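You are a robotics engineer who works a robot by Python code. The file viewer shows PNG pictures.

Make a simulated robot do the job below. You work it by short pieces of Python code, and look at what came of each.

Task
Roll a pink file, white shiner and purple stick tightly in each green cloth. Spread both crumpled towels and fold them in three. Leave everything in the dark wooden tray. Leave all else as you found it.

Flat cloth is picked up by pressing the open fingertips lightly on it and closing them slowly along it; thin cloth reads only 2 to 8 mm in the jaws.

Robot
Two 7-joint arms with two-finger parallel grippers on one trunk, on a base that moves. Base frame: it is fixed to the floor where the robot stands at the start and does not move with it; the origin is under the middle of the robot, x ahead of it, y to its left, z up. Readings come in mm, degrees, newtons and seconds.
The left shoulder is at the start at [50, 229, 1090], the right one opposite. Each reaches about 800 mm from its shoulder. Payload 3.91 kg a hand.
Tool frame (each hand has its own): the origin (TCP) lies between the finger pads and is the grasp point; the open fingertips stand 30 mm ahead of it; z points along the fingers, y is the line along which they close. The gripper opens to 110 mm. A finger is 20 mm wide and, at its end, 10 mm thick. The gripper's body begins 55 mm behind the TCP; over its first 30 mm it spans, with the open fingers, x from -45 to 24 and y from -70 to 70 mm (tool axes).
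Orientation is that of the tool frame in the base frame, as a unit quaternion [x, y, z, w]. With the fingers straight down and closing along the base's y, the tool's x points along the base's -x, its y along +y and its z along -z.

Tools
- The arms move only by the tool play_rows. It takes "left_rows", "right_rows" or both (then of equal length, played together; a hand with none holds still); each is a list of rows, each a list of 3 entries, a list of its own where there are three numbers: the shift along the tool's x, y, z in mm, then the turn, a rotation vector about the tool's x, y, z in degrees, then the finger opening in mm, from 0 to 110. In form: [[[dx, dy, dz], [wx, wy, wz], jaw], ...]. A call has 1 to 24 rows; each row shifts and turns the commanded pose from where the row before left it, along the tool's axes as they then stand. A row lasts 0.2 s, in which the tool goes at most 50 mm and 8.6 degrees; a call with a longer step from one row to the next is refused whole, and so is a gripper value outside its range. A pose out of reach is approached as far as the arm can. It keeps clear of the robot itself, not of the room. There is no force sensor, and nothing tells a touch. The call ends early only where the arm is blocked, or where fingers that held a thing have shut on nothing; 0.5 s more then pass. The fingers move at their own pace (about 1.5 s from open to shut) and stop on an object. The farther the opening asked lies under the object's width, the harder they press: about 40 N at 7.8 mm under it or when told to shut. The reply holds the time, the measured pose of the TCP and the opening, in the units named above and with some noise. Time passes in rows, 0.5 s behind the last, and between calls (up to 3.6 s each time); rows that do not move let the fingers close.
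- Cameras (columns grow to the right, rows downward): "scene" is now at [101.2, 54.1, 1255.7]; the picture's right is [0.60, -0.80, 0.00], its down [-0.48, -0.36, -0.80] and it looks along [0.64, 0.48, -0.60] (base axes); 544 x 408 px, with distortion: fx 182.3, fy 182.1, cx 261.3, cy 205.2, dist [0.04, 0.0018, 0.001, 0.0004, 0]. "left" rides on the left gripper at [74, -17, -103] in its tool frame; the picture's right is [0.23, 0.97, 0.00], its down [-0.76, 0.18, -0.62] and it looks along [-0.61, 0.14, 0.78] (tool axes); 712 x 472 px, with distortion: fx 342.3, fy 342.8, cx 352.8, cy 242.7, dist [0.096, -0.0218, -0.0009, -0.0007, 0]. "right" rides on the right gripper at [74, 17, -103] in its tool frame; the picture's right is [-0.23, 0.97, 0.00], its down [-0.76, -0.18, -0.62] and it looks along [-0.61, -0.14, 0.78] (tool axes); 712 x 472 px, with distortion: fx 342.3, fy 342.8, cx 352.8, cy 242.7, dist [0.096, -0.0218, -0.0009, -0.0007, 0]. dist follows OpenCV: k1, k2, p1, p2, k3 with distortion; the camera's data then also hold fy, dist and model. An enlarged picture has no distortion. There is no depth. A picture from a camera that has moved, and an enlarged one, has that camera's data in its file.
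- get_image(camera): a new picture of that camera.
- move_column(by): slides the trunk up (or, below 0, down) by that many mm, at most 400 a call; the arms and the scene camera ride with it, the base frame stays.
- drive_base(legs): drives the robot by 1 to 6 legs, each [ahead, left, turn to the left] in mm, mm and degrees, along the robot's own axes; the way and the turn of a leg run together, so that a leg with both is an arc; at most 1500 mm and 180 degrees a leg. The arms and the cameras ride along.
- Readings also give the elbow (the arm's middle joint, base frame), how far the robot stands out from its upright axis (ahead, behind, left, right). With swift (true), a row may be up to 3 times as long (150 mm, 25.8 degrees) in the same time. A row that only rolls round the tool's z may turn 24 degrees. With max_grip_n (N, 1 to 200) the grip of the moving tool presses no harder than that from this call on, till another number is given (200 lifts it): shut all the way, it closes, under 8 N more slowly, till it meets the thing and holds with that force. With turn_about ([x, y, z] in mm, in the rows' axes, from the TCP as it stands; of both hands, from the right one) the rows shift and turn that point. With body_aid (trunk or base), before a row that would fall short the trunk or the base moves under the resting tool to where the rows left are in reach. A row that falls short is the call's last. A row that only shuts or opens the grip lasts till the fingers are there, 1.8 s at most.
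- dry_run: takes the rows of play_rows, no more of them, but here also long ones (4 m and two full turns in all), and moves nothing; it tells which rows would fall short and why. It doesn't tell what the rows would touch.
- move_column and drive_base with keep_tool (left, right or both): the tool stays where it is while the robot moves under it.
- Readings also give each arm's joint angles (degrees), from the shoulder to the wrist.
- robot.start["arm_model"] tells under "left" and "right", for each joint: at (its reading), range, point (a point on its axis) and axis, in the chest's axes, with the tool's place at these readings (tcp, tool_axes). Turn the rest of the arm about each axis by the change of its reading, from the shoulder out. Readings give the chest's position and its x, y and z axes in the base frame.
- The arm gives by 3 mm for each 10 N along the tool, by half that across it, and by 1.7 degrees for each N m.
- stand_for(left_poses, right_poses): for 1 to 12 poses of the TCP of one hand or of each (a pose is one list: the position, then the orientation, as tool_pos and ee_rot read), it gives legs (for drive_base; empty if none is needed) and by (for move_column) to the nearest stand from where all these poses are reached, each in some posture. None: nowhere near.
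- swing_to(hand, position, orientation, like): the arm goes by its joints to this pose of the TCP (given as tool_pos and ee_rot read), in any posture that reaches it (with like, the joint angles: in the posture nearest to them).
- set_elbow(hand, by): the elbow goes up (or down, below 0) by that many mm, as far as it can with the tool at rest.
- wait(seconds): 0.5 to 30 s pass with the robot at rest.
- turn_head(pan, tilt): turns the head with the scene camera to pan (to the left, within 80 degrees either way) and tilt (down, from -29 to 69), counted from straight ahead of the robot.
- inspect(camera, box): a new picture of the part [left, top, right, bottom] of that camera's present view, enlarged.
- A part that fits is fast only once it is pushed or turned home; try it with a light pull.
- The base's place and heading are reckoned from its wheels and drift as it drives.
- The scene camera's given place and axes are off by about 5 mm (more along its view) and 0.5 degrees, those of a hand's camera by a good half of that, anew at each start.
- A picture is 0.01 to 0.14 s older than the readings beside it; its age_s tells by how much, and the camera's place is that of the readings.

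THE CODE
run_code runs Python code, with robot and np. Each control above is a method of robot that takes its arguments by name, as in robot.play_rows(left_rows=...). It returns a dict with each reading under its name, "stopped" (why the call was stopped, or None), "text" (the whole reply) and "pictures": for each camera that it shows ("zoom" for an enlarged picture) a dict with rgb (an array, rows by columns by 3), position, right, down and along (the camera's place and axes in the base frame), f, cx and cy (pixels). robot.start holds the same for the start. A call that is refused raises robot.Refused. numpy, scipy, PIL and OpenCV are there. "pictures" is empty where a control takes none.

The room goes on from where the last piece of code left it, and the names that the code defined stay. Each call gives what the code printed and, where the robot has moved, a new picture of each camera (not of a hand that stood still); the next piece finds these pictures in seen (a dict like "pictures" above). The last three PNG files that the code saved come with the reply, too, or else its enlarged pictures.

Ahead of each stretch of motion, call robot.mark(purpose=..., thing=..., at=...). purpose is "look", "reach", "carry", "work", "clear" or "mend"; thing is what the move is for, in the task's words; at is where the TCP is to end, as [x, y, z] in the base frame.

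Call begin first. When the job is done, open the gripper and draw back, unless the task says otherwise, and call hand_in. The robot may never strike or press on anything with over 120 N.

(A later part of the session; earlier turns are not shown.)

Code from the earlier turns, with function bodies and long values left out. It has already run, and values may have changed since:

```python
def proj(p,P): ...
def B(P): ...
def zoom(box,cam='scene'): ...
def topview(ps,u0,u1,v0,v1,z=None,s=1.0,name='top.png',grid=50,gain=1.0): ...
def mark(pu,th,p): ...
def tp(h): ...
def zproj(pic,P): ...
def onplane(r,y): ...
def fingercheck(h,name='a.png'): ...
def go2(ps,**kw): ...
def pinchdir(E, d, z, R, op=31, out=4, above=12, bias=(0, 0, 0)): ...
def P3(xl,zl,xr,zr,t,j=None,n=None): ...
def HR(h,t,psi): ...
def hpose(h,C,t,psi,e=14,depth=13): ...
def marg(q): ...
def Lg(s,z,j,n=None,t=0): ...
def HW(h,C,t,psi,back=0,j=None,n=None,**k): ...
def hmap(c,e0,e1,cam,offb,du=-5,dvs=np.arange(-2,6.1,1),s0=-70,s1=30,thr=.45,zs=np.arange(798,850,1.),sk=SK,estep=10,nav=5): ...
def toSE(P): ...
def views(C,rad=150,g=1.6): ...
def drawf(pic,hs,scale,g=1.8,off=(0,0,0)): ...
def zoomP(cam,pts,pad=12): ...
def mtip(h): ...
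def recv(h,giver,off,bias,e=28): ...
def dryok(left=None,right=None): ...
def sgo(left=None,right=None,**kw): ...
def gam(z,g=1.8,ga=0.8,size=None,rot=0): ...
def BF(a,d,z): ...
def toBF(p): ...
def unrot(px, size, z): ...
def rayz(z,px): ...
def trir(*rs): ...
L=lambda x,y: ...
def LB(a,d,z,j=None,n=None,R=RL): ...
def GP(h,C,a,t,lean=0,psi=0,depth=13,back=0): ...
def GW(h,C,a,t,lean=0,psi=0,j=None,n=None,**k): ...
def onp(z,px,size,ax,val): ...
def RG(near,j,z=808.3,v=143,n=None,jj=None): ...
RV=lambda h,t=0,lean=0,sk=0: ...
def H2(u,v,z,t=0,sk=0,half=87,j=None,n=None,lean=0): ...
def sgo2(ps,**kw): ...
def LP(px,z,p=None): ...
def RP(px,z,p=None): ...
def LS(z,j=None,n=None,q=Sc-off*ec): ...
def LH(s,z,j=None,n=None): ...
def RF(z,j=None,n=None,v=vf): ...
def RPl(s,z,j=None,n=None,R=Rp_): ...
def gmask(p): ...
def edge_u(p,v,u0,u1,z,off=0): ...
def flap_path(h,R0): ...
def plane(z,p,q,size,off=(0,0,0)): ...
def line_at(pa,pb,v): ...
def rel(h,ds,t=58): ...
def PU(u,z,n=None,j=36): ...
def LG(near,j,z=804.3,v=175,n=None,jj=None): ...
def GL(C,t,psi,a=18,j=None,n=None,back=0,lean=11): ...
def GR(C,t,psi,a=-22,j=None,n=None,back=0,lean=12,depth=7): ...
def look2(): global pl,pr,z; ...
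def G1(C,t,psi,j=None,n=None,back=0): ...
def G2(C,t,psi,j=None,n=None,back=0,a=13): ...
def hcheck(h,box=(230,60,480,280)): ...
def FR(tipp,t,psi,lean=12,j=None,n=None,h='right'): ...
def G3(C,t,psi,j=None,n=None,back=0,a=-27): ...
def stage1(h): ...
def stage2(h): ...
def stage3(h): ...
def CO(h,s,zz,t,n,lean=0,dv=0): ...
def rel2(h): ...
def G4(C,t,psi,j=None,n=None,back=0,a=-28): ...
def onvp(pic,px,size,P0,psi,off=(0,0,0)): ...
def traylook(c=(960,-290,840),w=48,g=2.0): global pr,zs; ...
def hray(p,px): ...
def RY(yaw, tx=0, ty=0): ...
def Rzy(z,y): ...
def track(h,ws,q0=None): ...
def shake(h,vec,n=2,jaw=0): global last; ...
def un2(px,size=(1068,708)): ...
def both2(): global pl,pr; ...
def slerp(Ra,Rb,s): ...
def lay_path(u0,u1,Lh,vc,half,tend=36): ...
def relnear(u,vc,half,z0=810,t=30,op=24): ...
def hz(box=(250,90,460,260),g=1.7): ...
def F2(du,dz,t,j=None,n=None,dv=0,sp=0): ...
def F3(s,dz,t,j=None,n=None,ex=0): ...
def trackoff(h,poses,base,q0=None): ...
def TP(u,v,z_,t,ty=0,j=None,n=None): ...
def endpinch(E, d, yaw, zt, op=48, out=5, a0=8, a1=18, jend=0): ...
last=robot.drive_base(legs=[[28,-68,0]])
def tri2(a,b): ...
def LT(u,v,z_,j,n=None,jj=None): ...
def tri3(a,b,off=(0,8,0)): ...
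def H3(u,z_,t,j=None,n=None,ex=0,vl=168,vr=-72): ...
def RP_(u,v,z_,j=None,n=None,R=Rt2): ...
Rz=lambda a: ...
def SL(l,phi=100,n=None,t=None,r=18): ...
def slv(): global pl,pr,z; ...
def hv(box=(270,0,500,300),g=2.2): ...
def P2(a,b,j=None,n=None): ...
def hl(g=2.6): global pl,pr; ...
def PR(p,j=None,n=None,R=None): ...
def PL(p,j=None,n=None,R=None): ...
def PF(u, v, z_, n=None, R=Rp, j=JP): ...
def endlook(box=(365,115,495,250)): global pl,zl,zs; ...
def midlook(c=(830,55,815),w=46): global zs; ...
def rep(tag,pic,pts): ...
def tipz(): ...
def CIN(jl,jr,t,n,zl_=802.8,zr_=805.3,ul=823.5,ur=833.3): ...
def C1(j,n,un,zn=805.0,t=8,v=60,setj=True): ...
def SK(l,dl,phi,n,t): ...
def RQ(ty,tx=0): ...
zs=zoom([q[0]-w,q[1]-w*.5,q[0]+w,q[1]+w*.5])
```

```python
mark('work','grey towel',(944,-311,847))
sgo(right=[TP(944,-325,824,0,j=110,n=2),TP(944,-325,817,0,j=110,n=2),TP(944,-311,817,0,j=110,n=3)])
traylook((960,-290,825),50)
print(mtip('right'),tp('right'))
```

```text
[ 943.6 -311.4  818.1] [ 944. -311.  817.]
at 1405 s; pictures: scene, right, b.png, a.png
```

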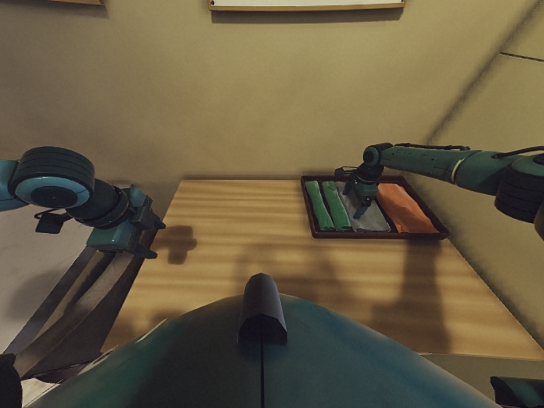

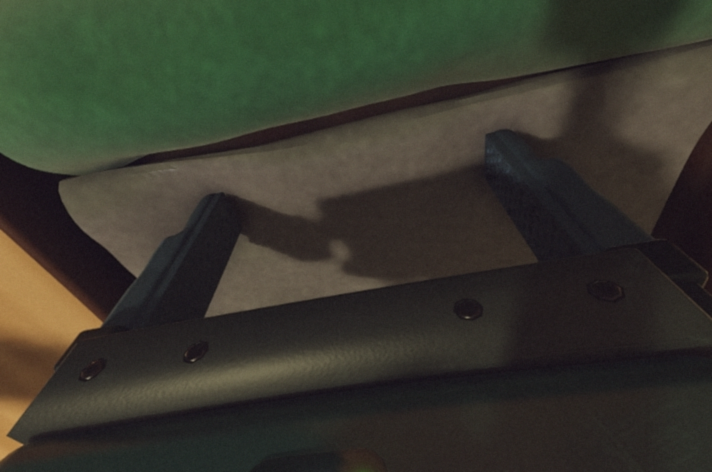

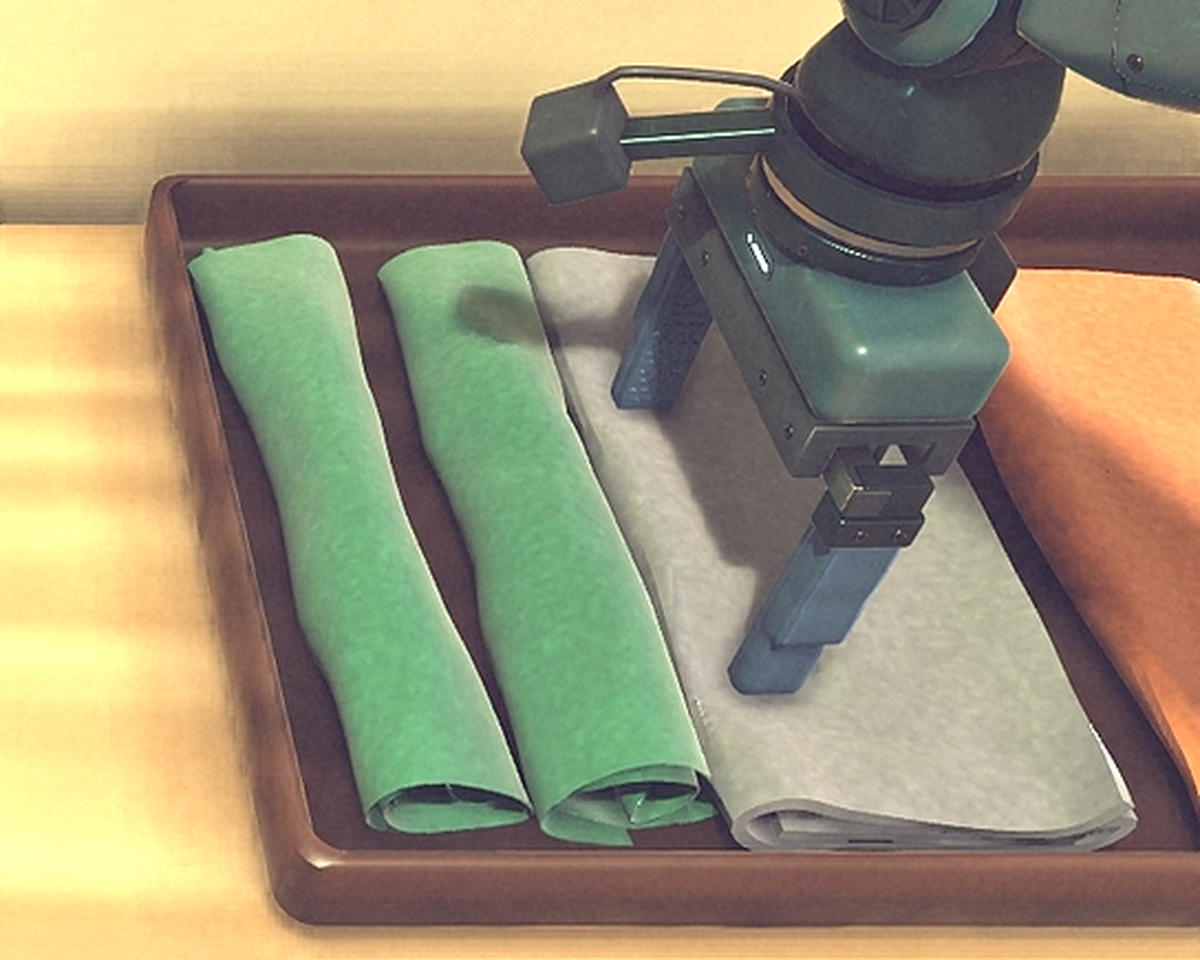

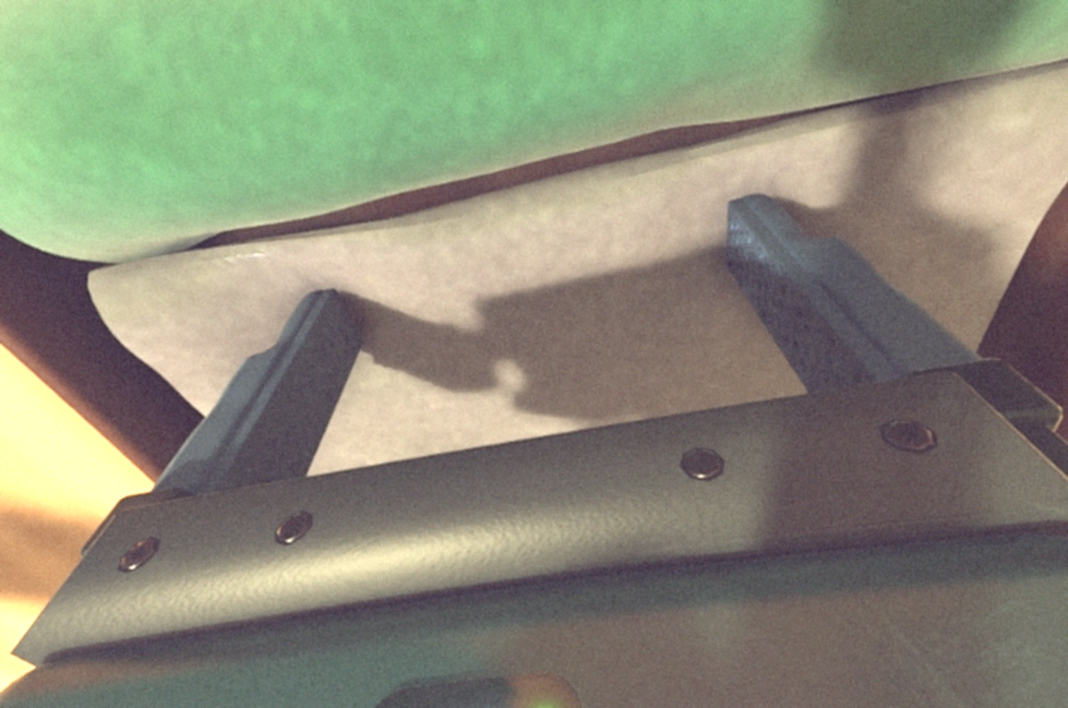

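```python
mark('work','grey towel',(944,-288,847))
sgo(right=[TP(944,-288,817,0,j=110,n=5)])
traylook((960,-270,825),48)
print(mtip('right'),tp('right'))
```

```text
[ 943.6 -288.2  817.9] [ 944. -288.  817.]
at 1407 s; pictures: scene, right, b.png, a.png
```

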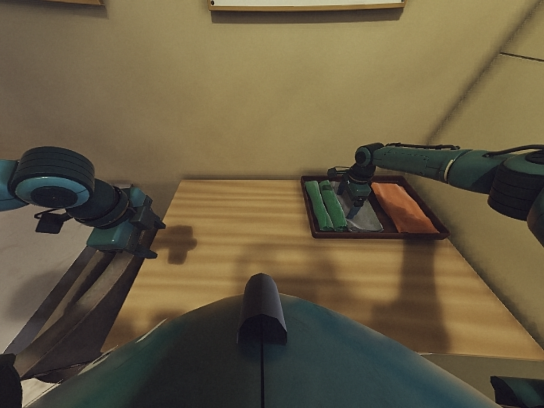

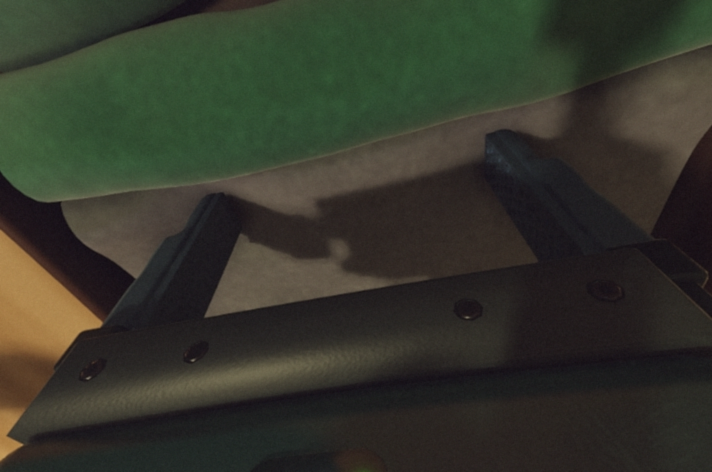

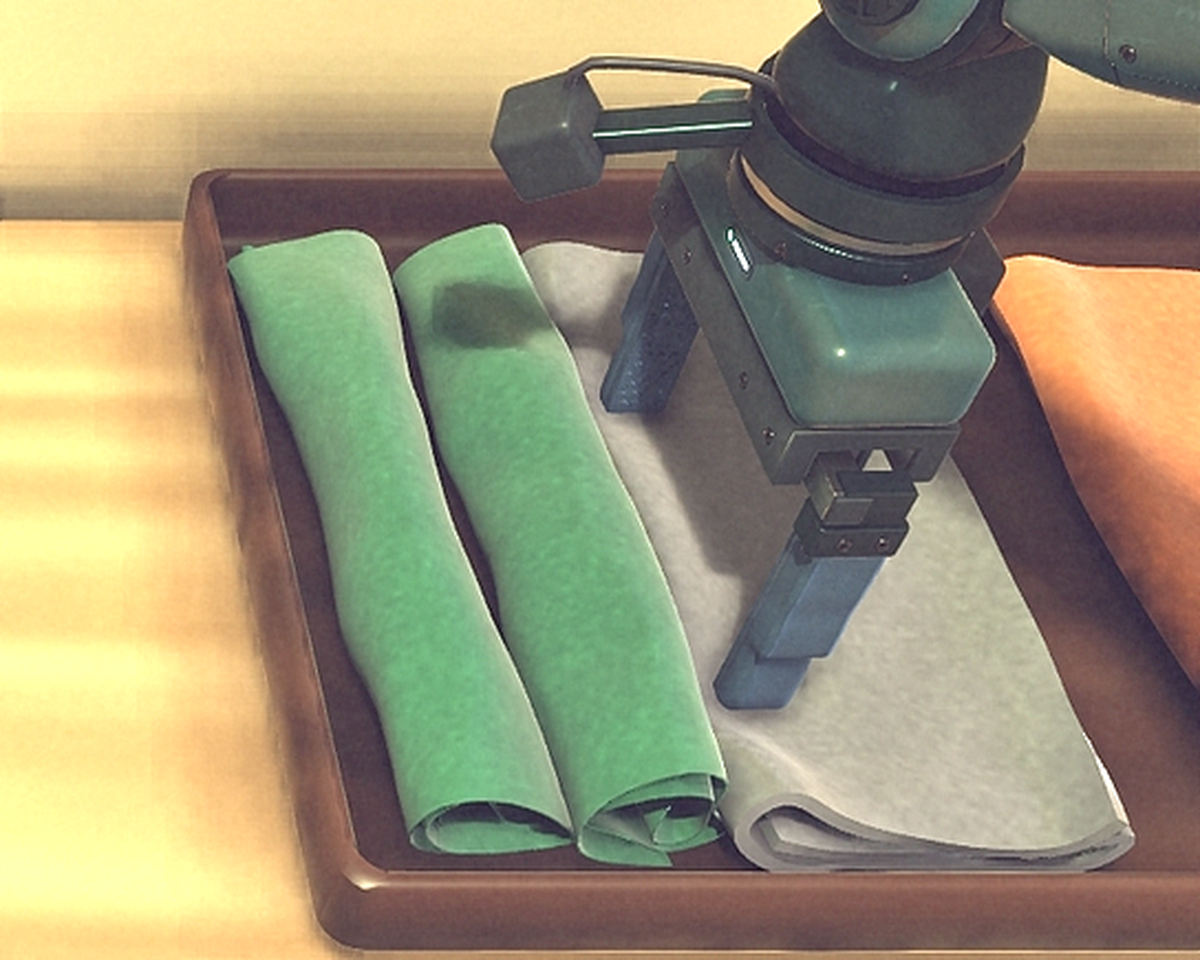

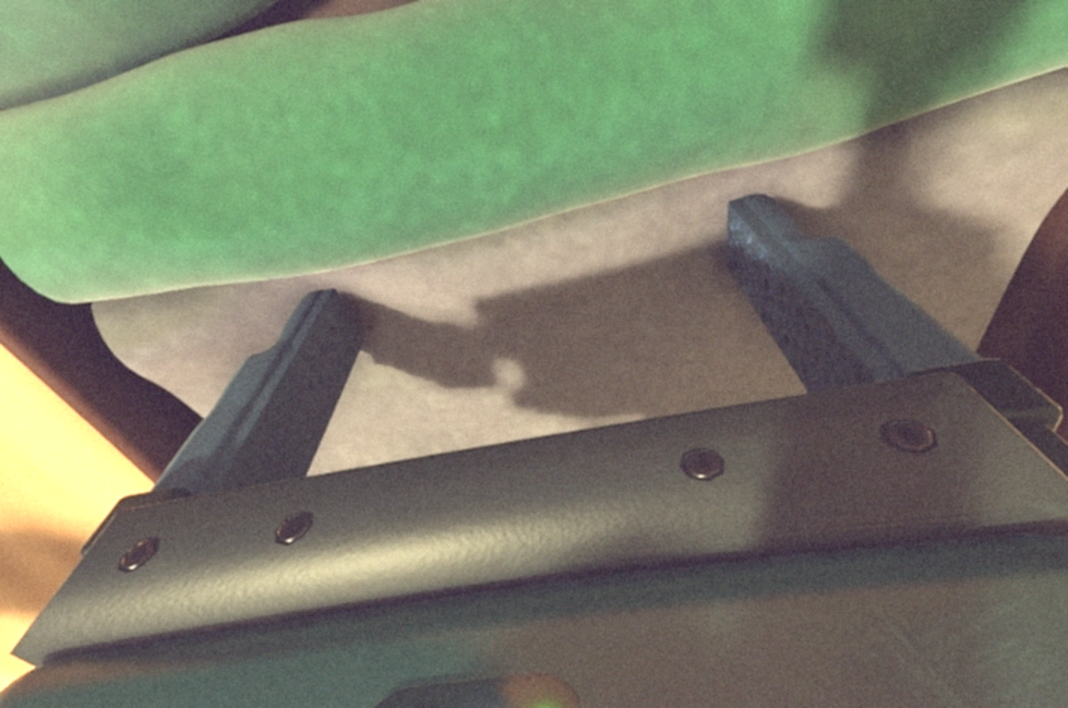

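```python
topview([zs],790,1120,-480,-130,z=824,s=3.0,name='top.png',gain=1.8)
ps=robot.get_image(camera='scene')['pictures']['scene'];q=proj(ps,[B((850,-235,820))])[0]
z2=zoom([q[0]-24,q[1]-15,q[0]+24,q[1]+15]);gam(z2,2.4,0.8,size=(1280,800)).save('c.png')
```

```text
at 1407 s; pictures: top.png, c.png
```

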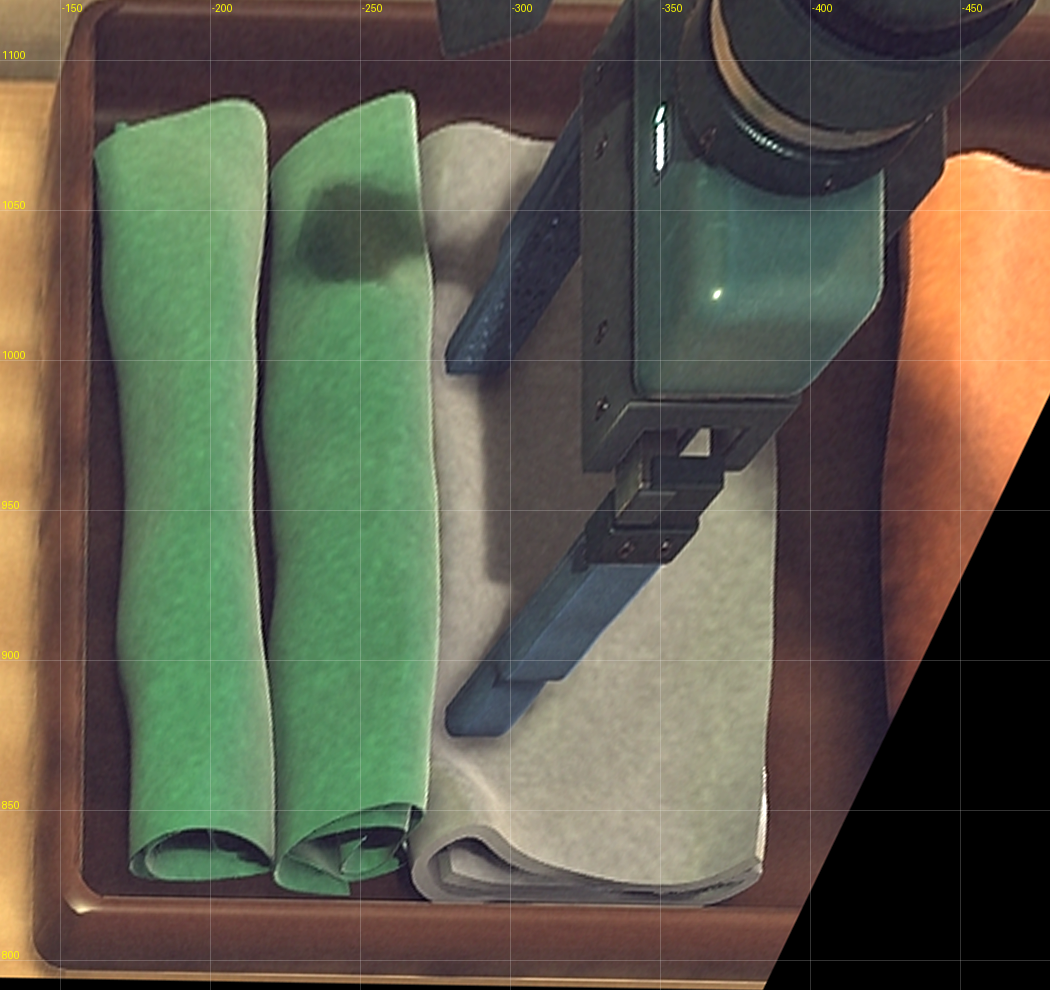

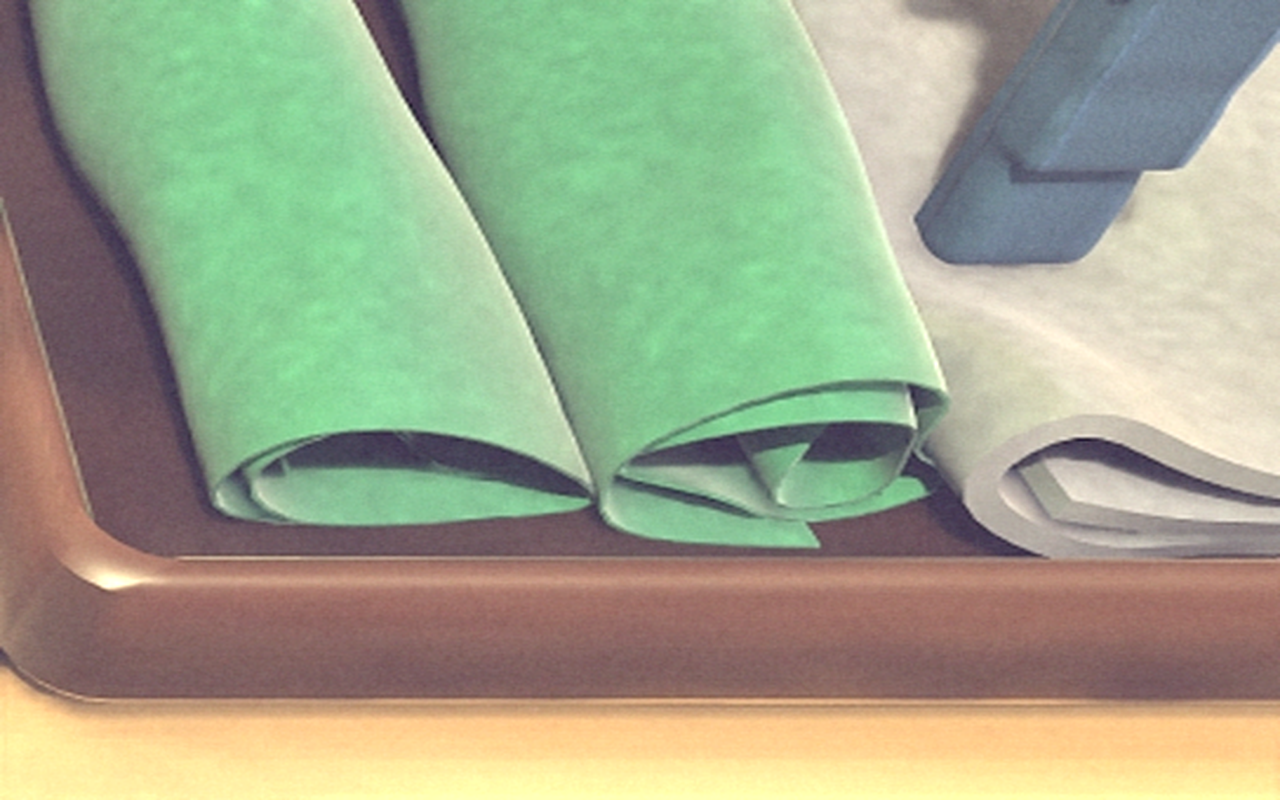

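```python
mark('clear','grey towel',(720,-230,990))
sgo(right=[TP(944,-289,824,0,j=110,n=1),TP(944,-293,842,0,j=110,n=2),TP(925,-296,890,0,j=100,n=2),TP(830,-270,940,0,j=80,n=3),TP(720,-230,960,0,j=70,n=3)])
ps=robot.get_image(camera='scene')['pictures']['scene'];q=proj(ps,[B((950,-360,825))])[0]
zs=zoom([q[0]-80,q[1]-55,q[0]+80,q[1]+55]);gam(zs,2.0,0.85,size=(1280,880)).save('b.png')
topview([zs],790,1120,-600,-130,z=822,s=2.5,name='top.png',gain=1.8)
q=proj(ps,[B((850,-235,820))])[0]
z2=zoom([q[0]-24,q[1]-15,q[0]+24,q[1]+15]);gam(z2,2.4,0.8,size=(1280,800)).save('c.png')
```

```text
at 1410 s; pictures: scene, right, b.png, top.png, c.png
```

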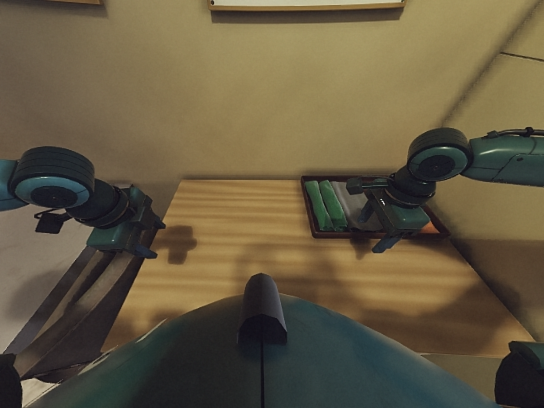

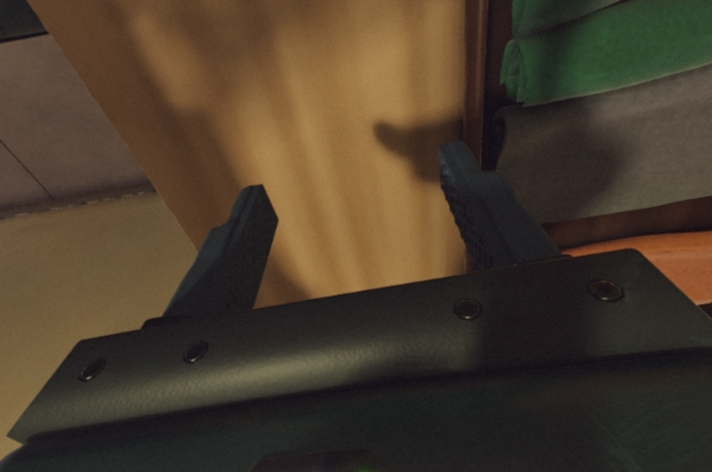

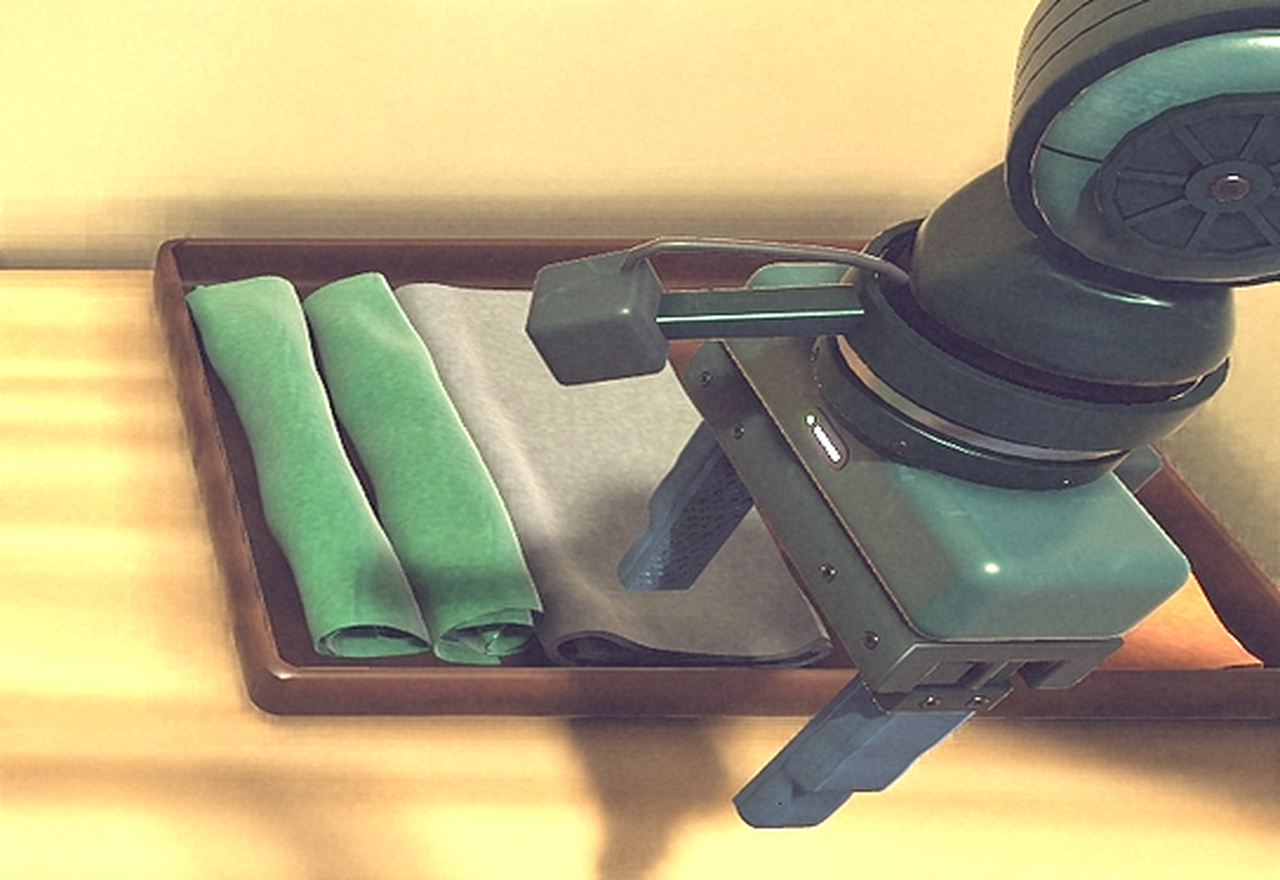

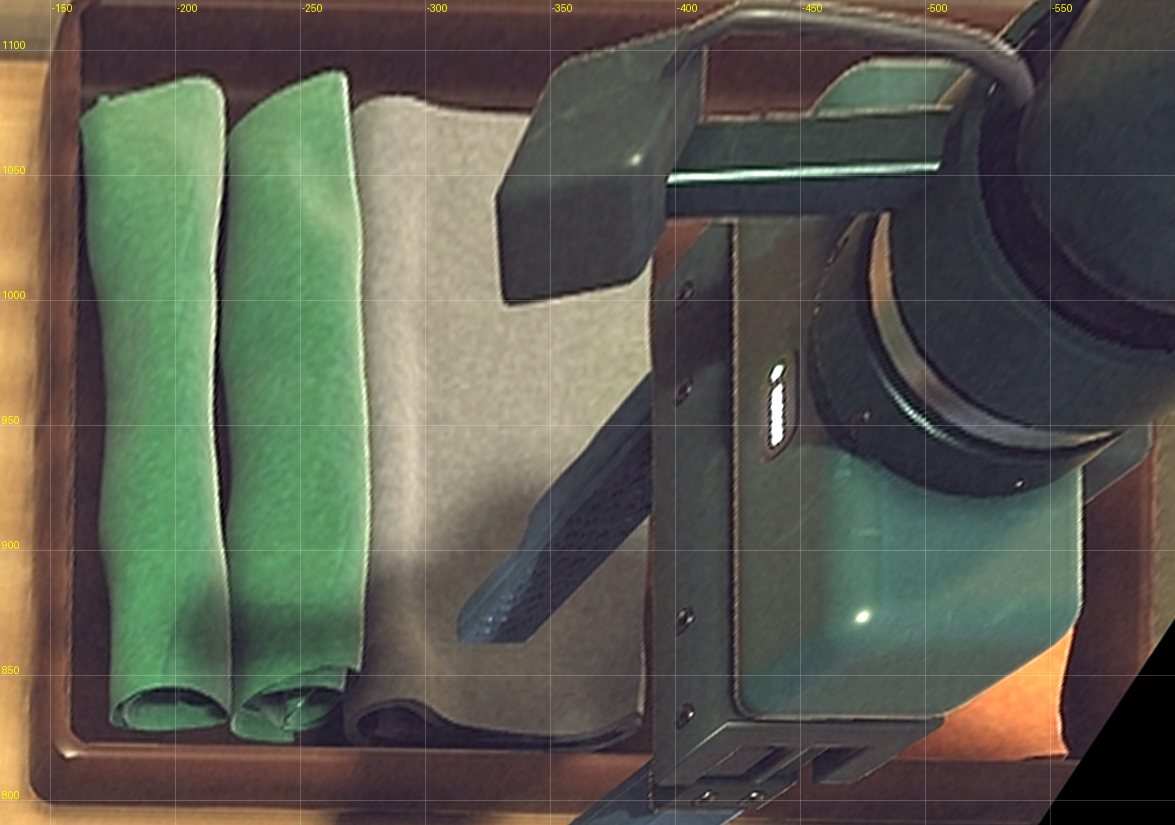

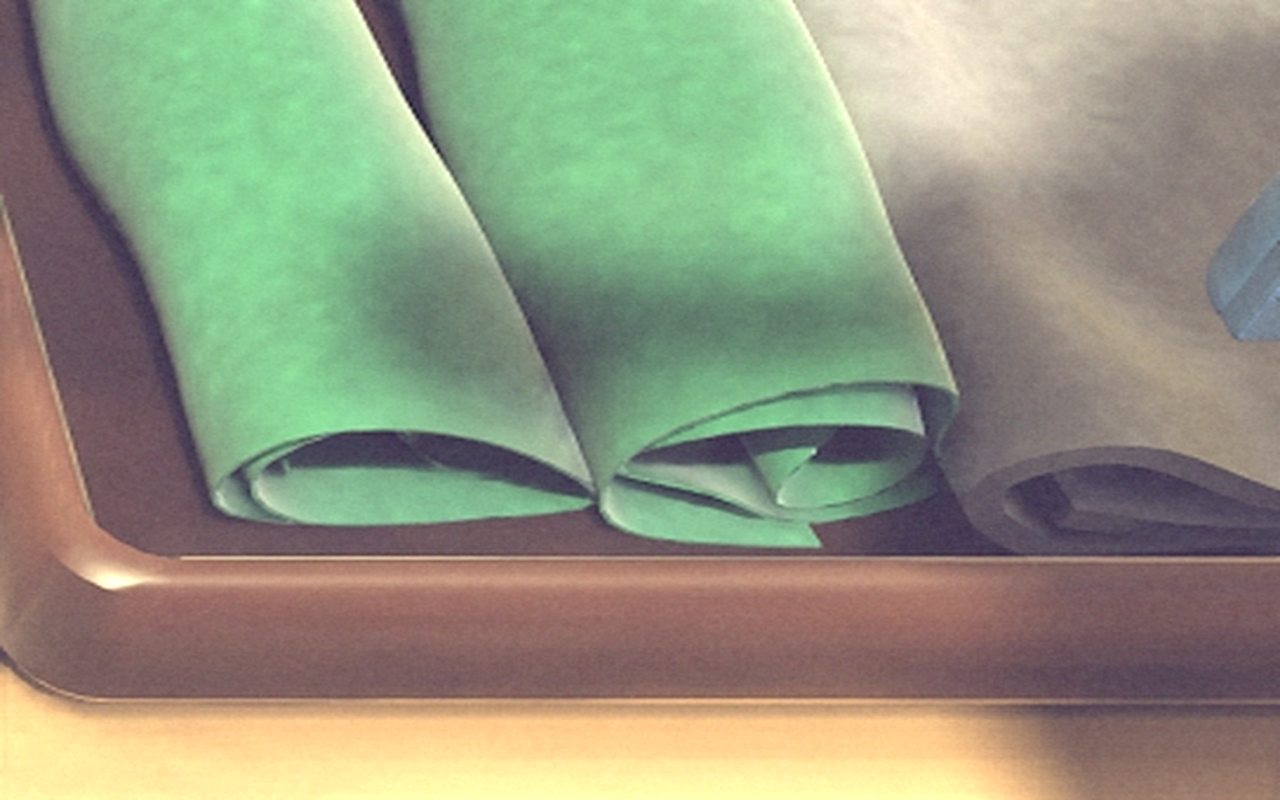

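```python
mark('clear','dark wooden tray',(625,-300,955))
sgo(right=[TP(625,-300,925,0,j=70,n=4)])
ps=robot.get_image(camera='scene')['pictures']['scene'];q=proj(ps,[B((950,-370,825))])[0]
zs=zoom([q[0]-82,q[1]-50,q[0]+82,q[1]+50]);gam(zs,2.0,0.85,size=(1312,800)).save('b.png')
topview([zs],790,1120,-600,-130,z=822,s=2.5,name='top.png',gain=1.8)
print(last['right_finger_gap'],last['left_finger_gap'],mtip('right'),mtip('left'))
```

```text
70.7 60.3 [ 623.  -299.2  924.1] [717.9 268.3 961.3]
at 1411 s; pictures: scene, right, b.png, top.png
```

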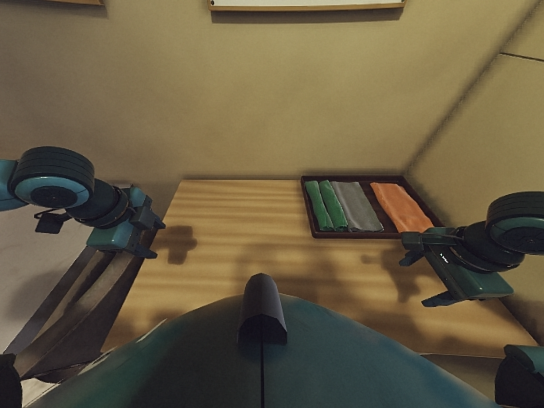

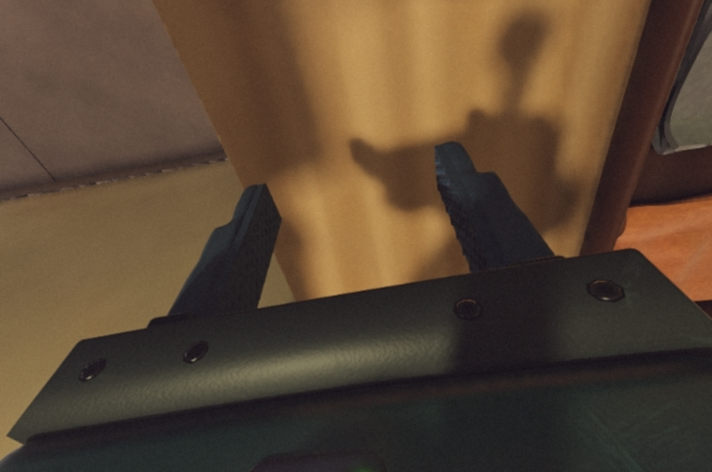

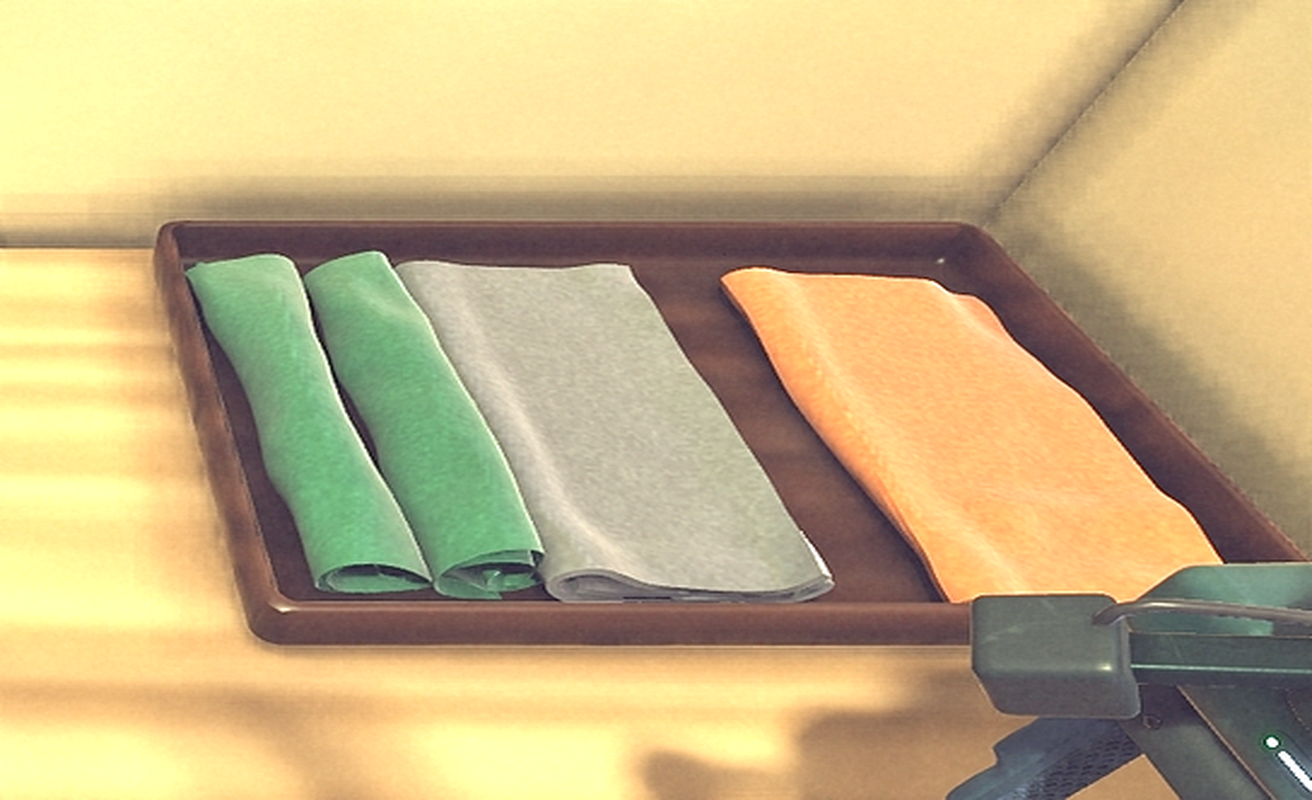

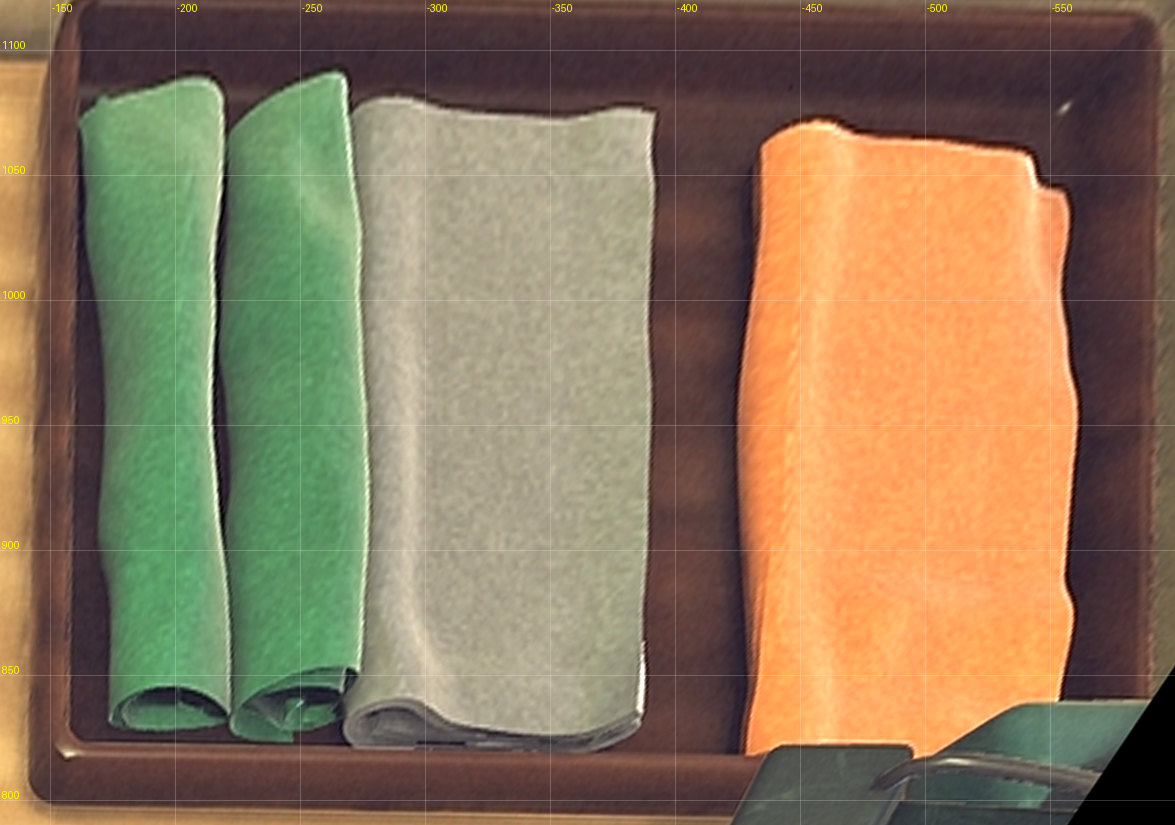

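```python
z3=zoom([60,150,520,400]);gam(z3,1.5,0.85,size=(1380,750)).save('c.png')
pl=robot.get_image(camera='left')['pictures']['left'];gam(pl,2.0,0.8,size=(1068,708)).save('a.png')
```

```text
at 1411 s; pictures: c.png, a.png
```

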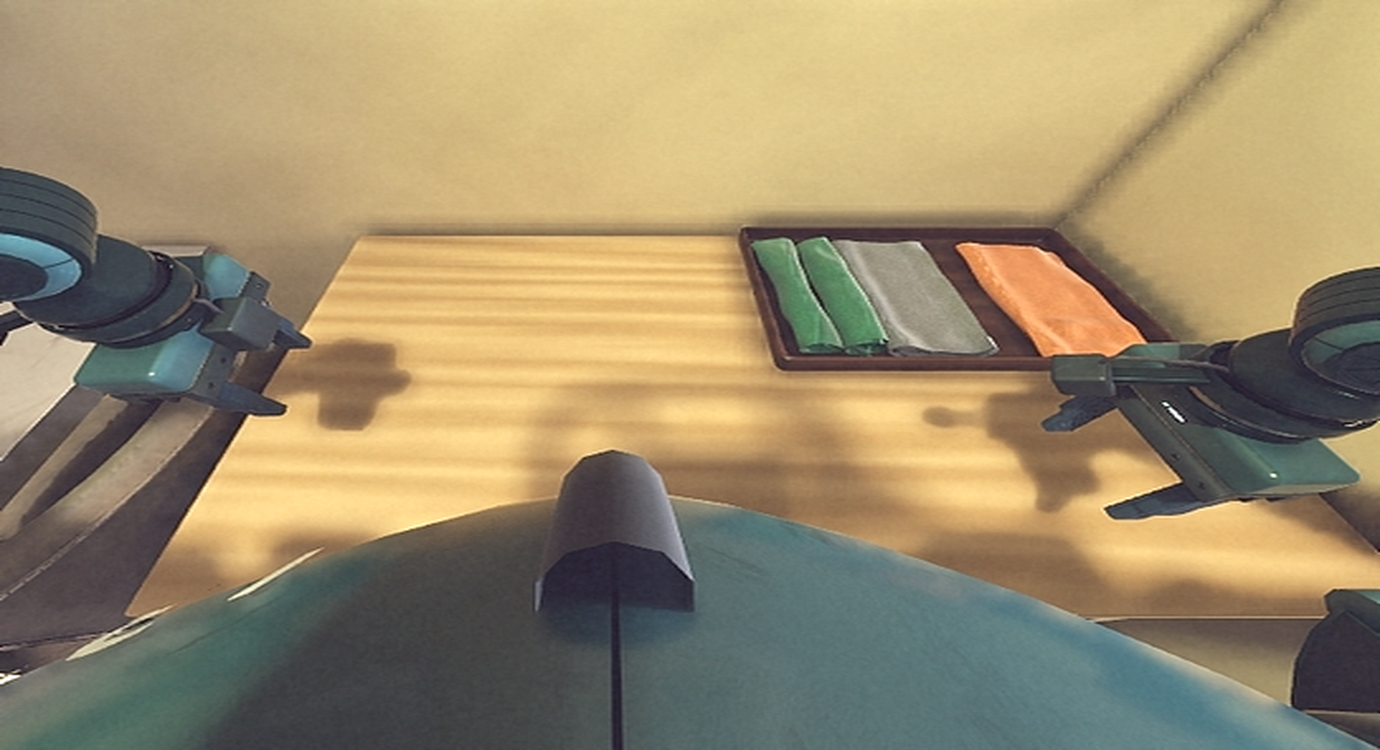

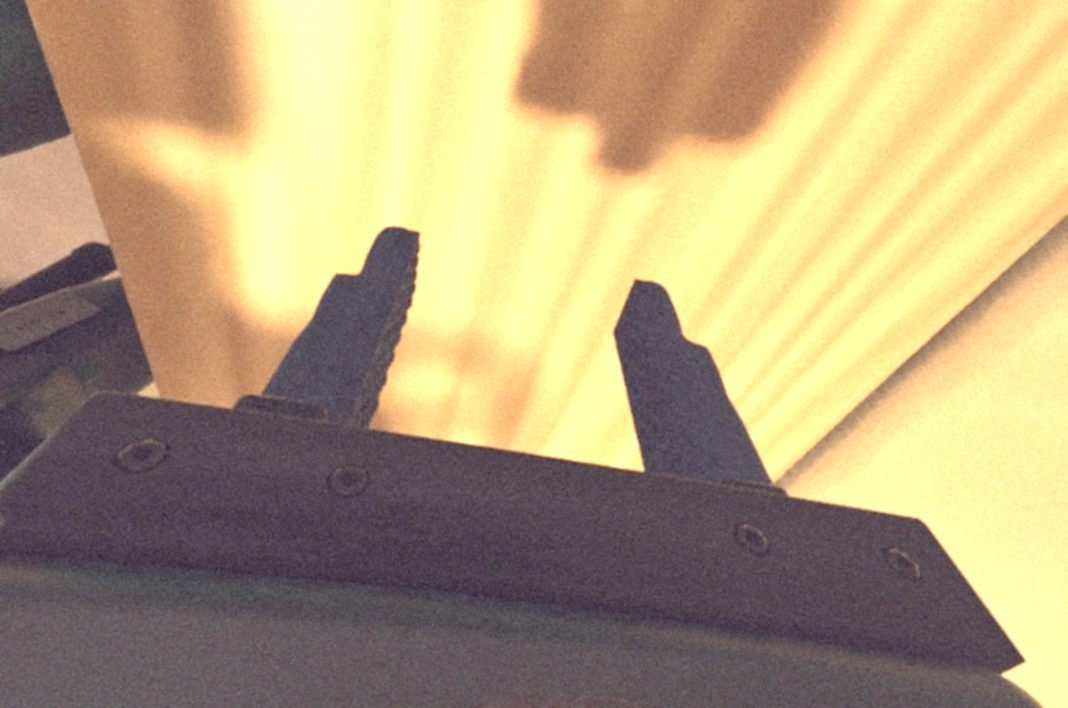

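Request:
hand_in()

```text
Handed in.
```

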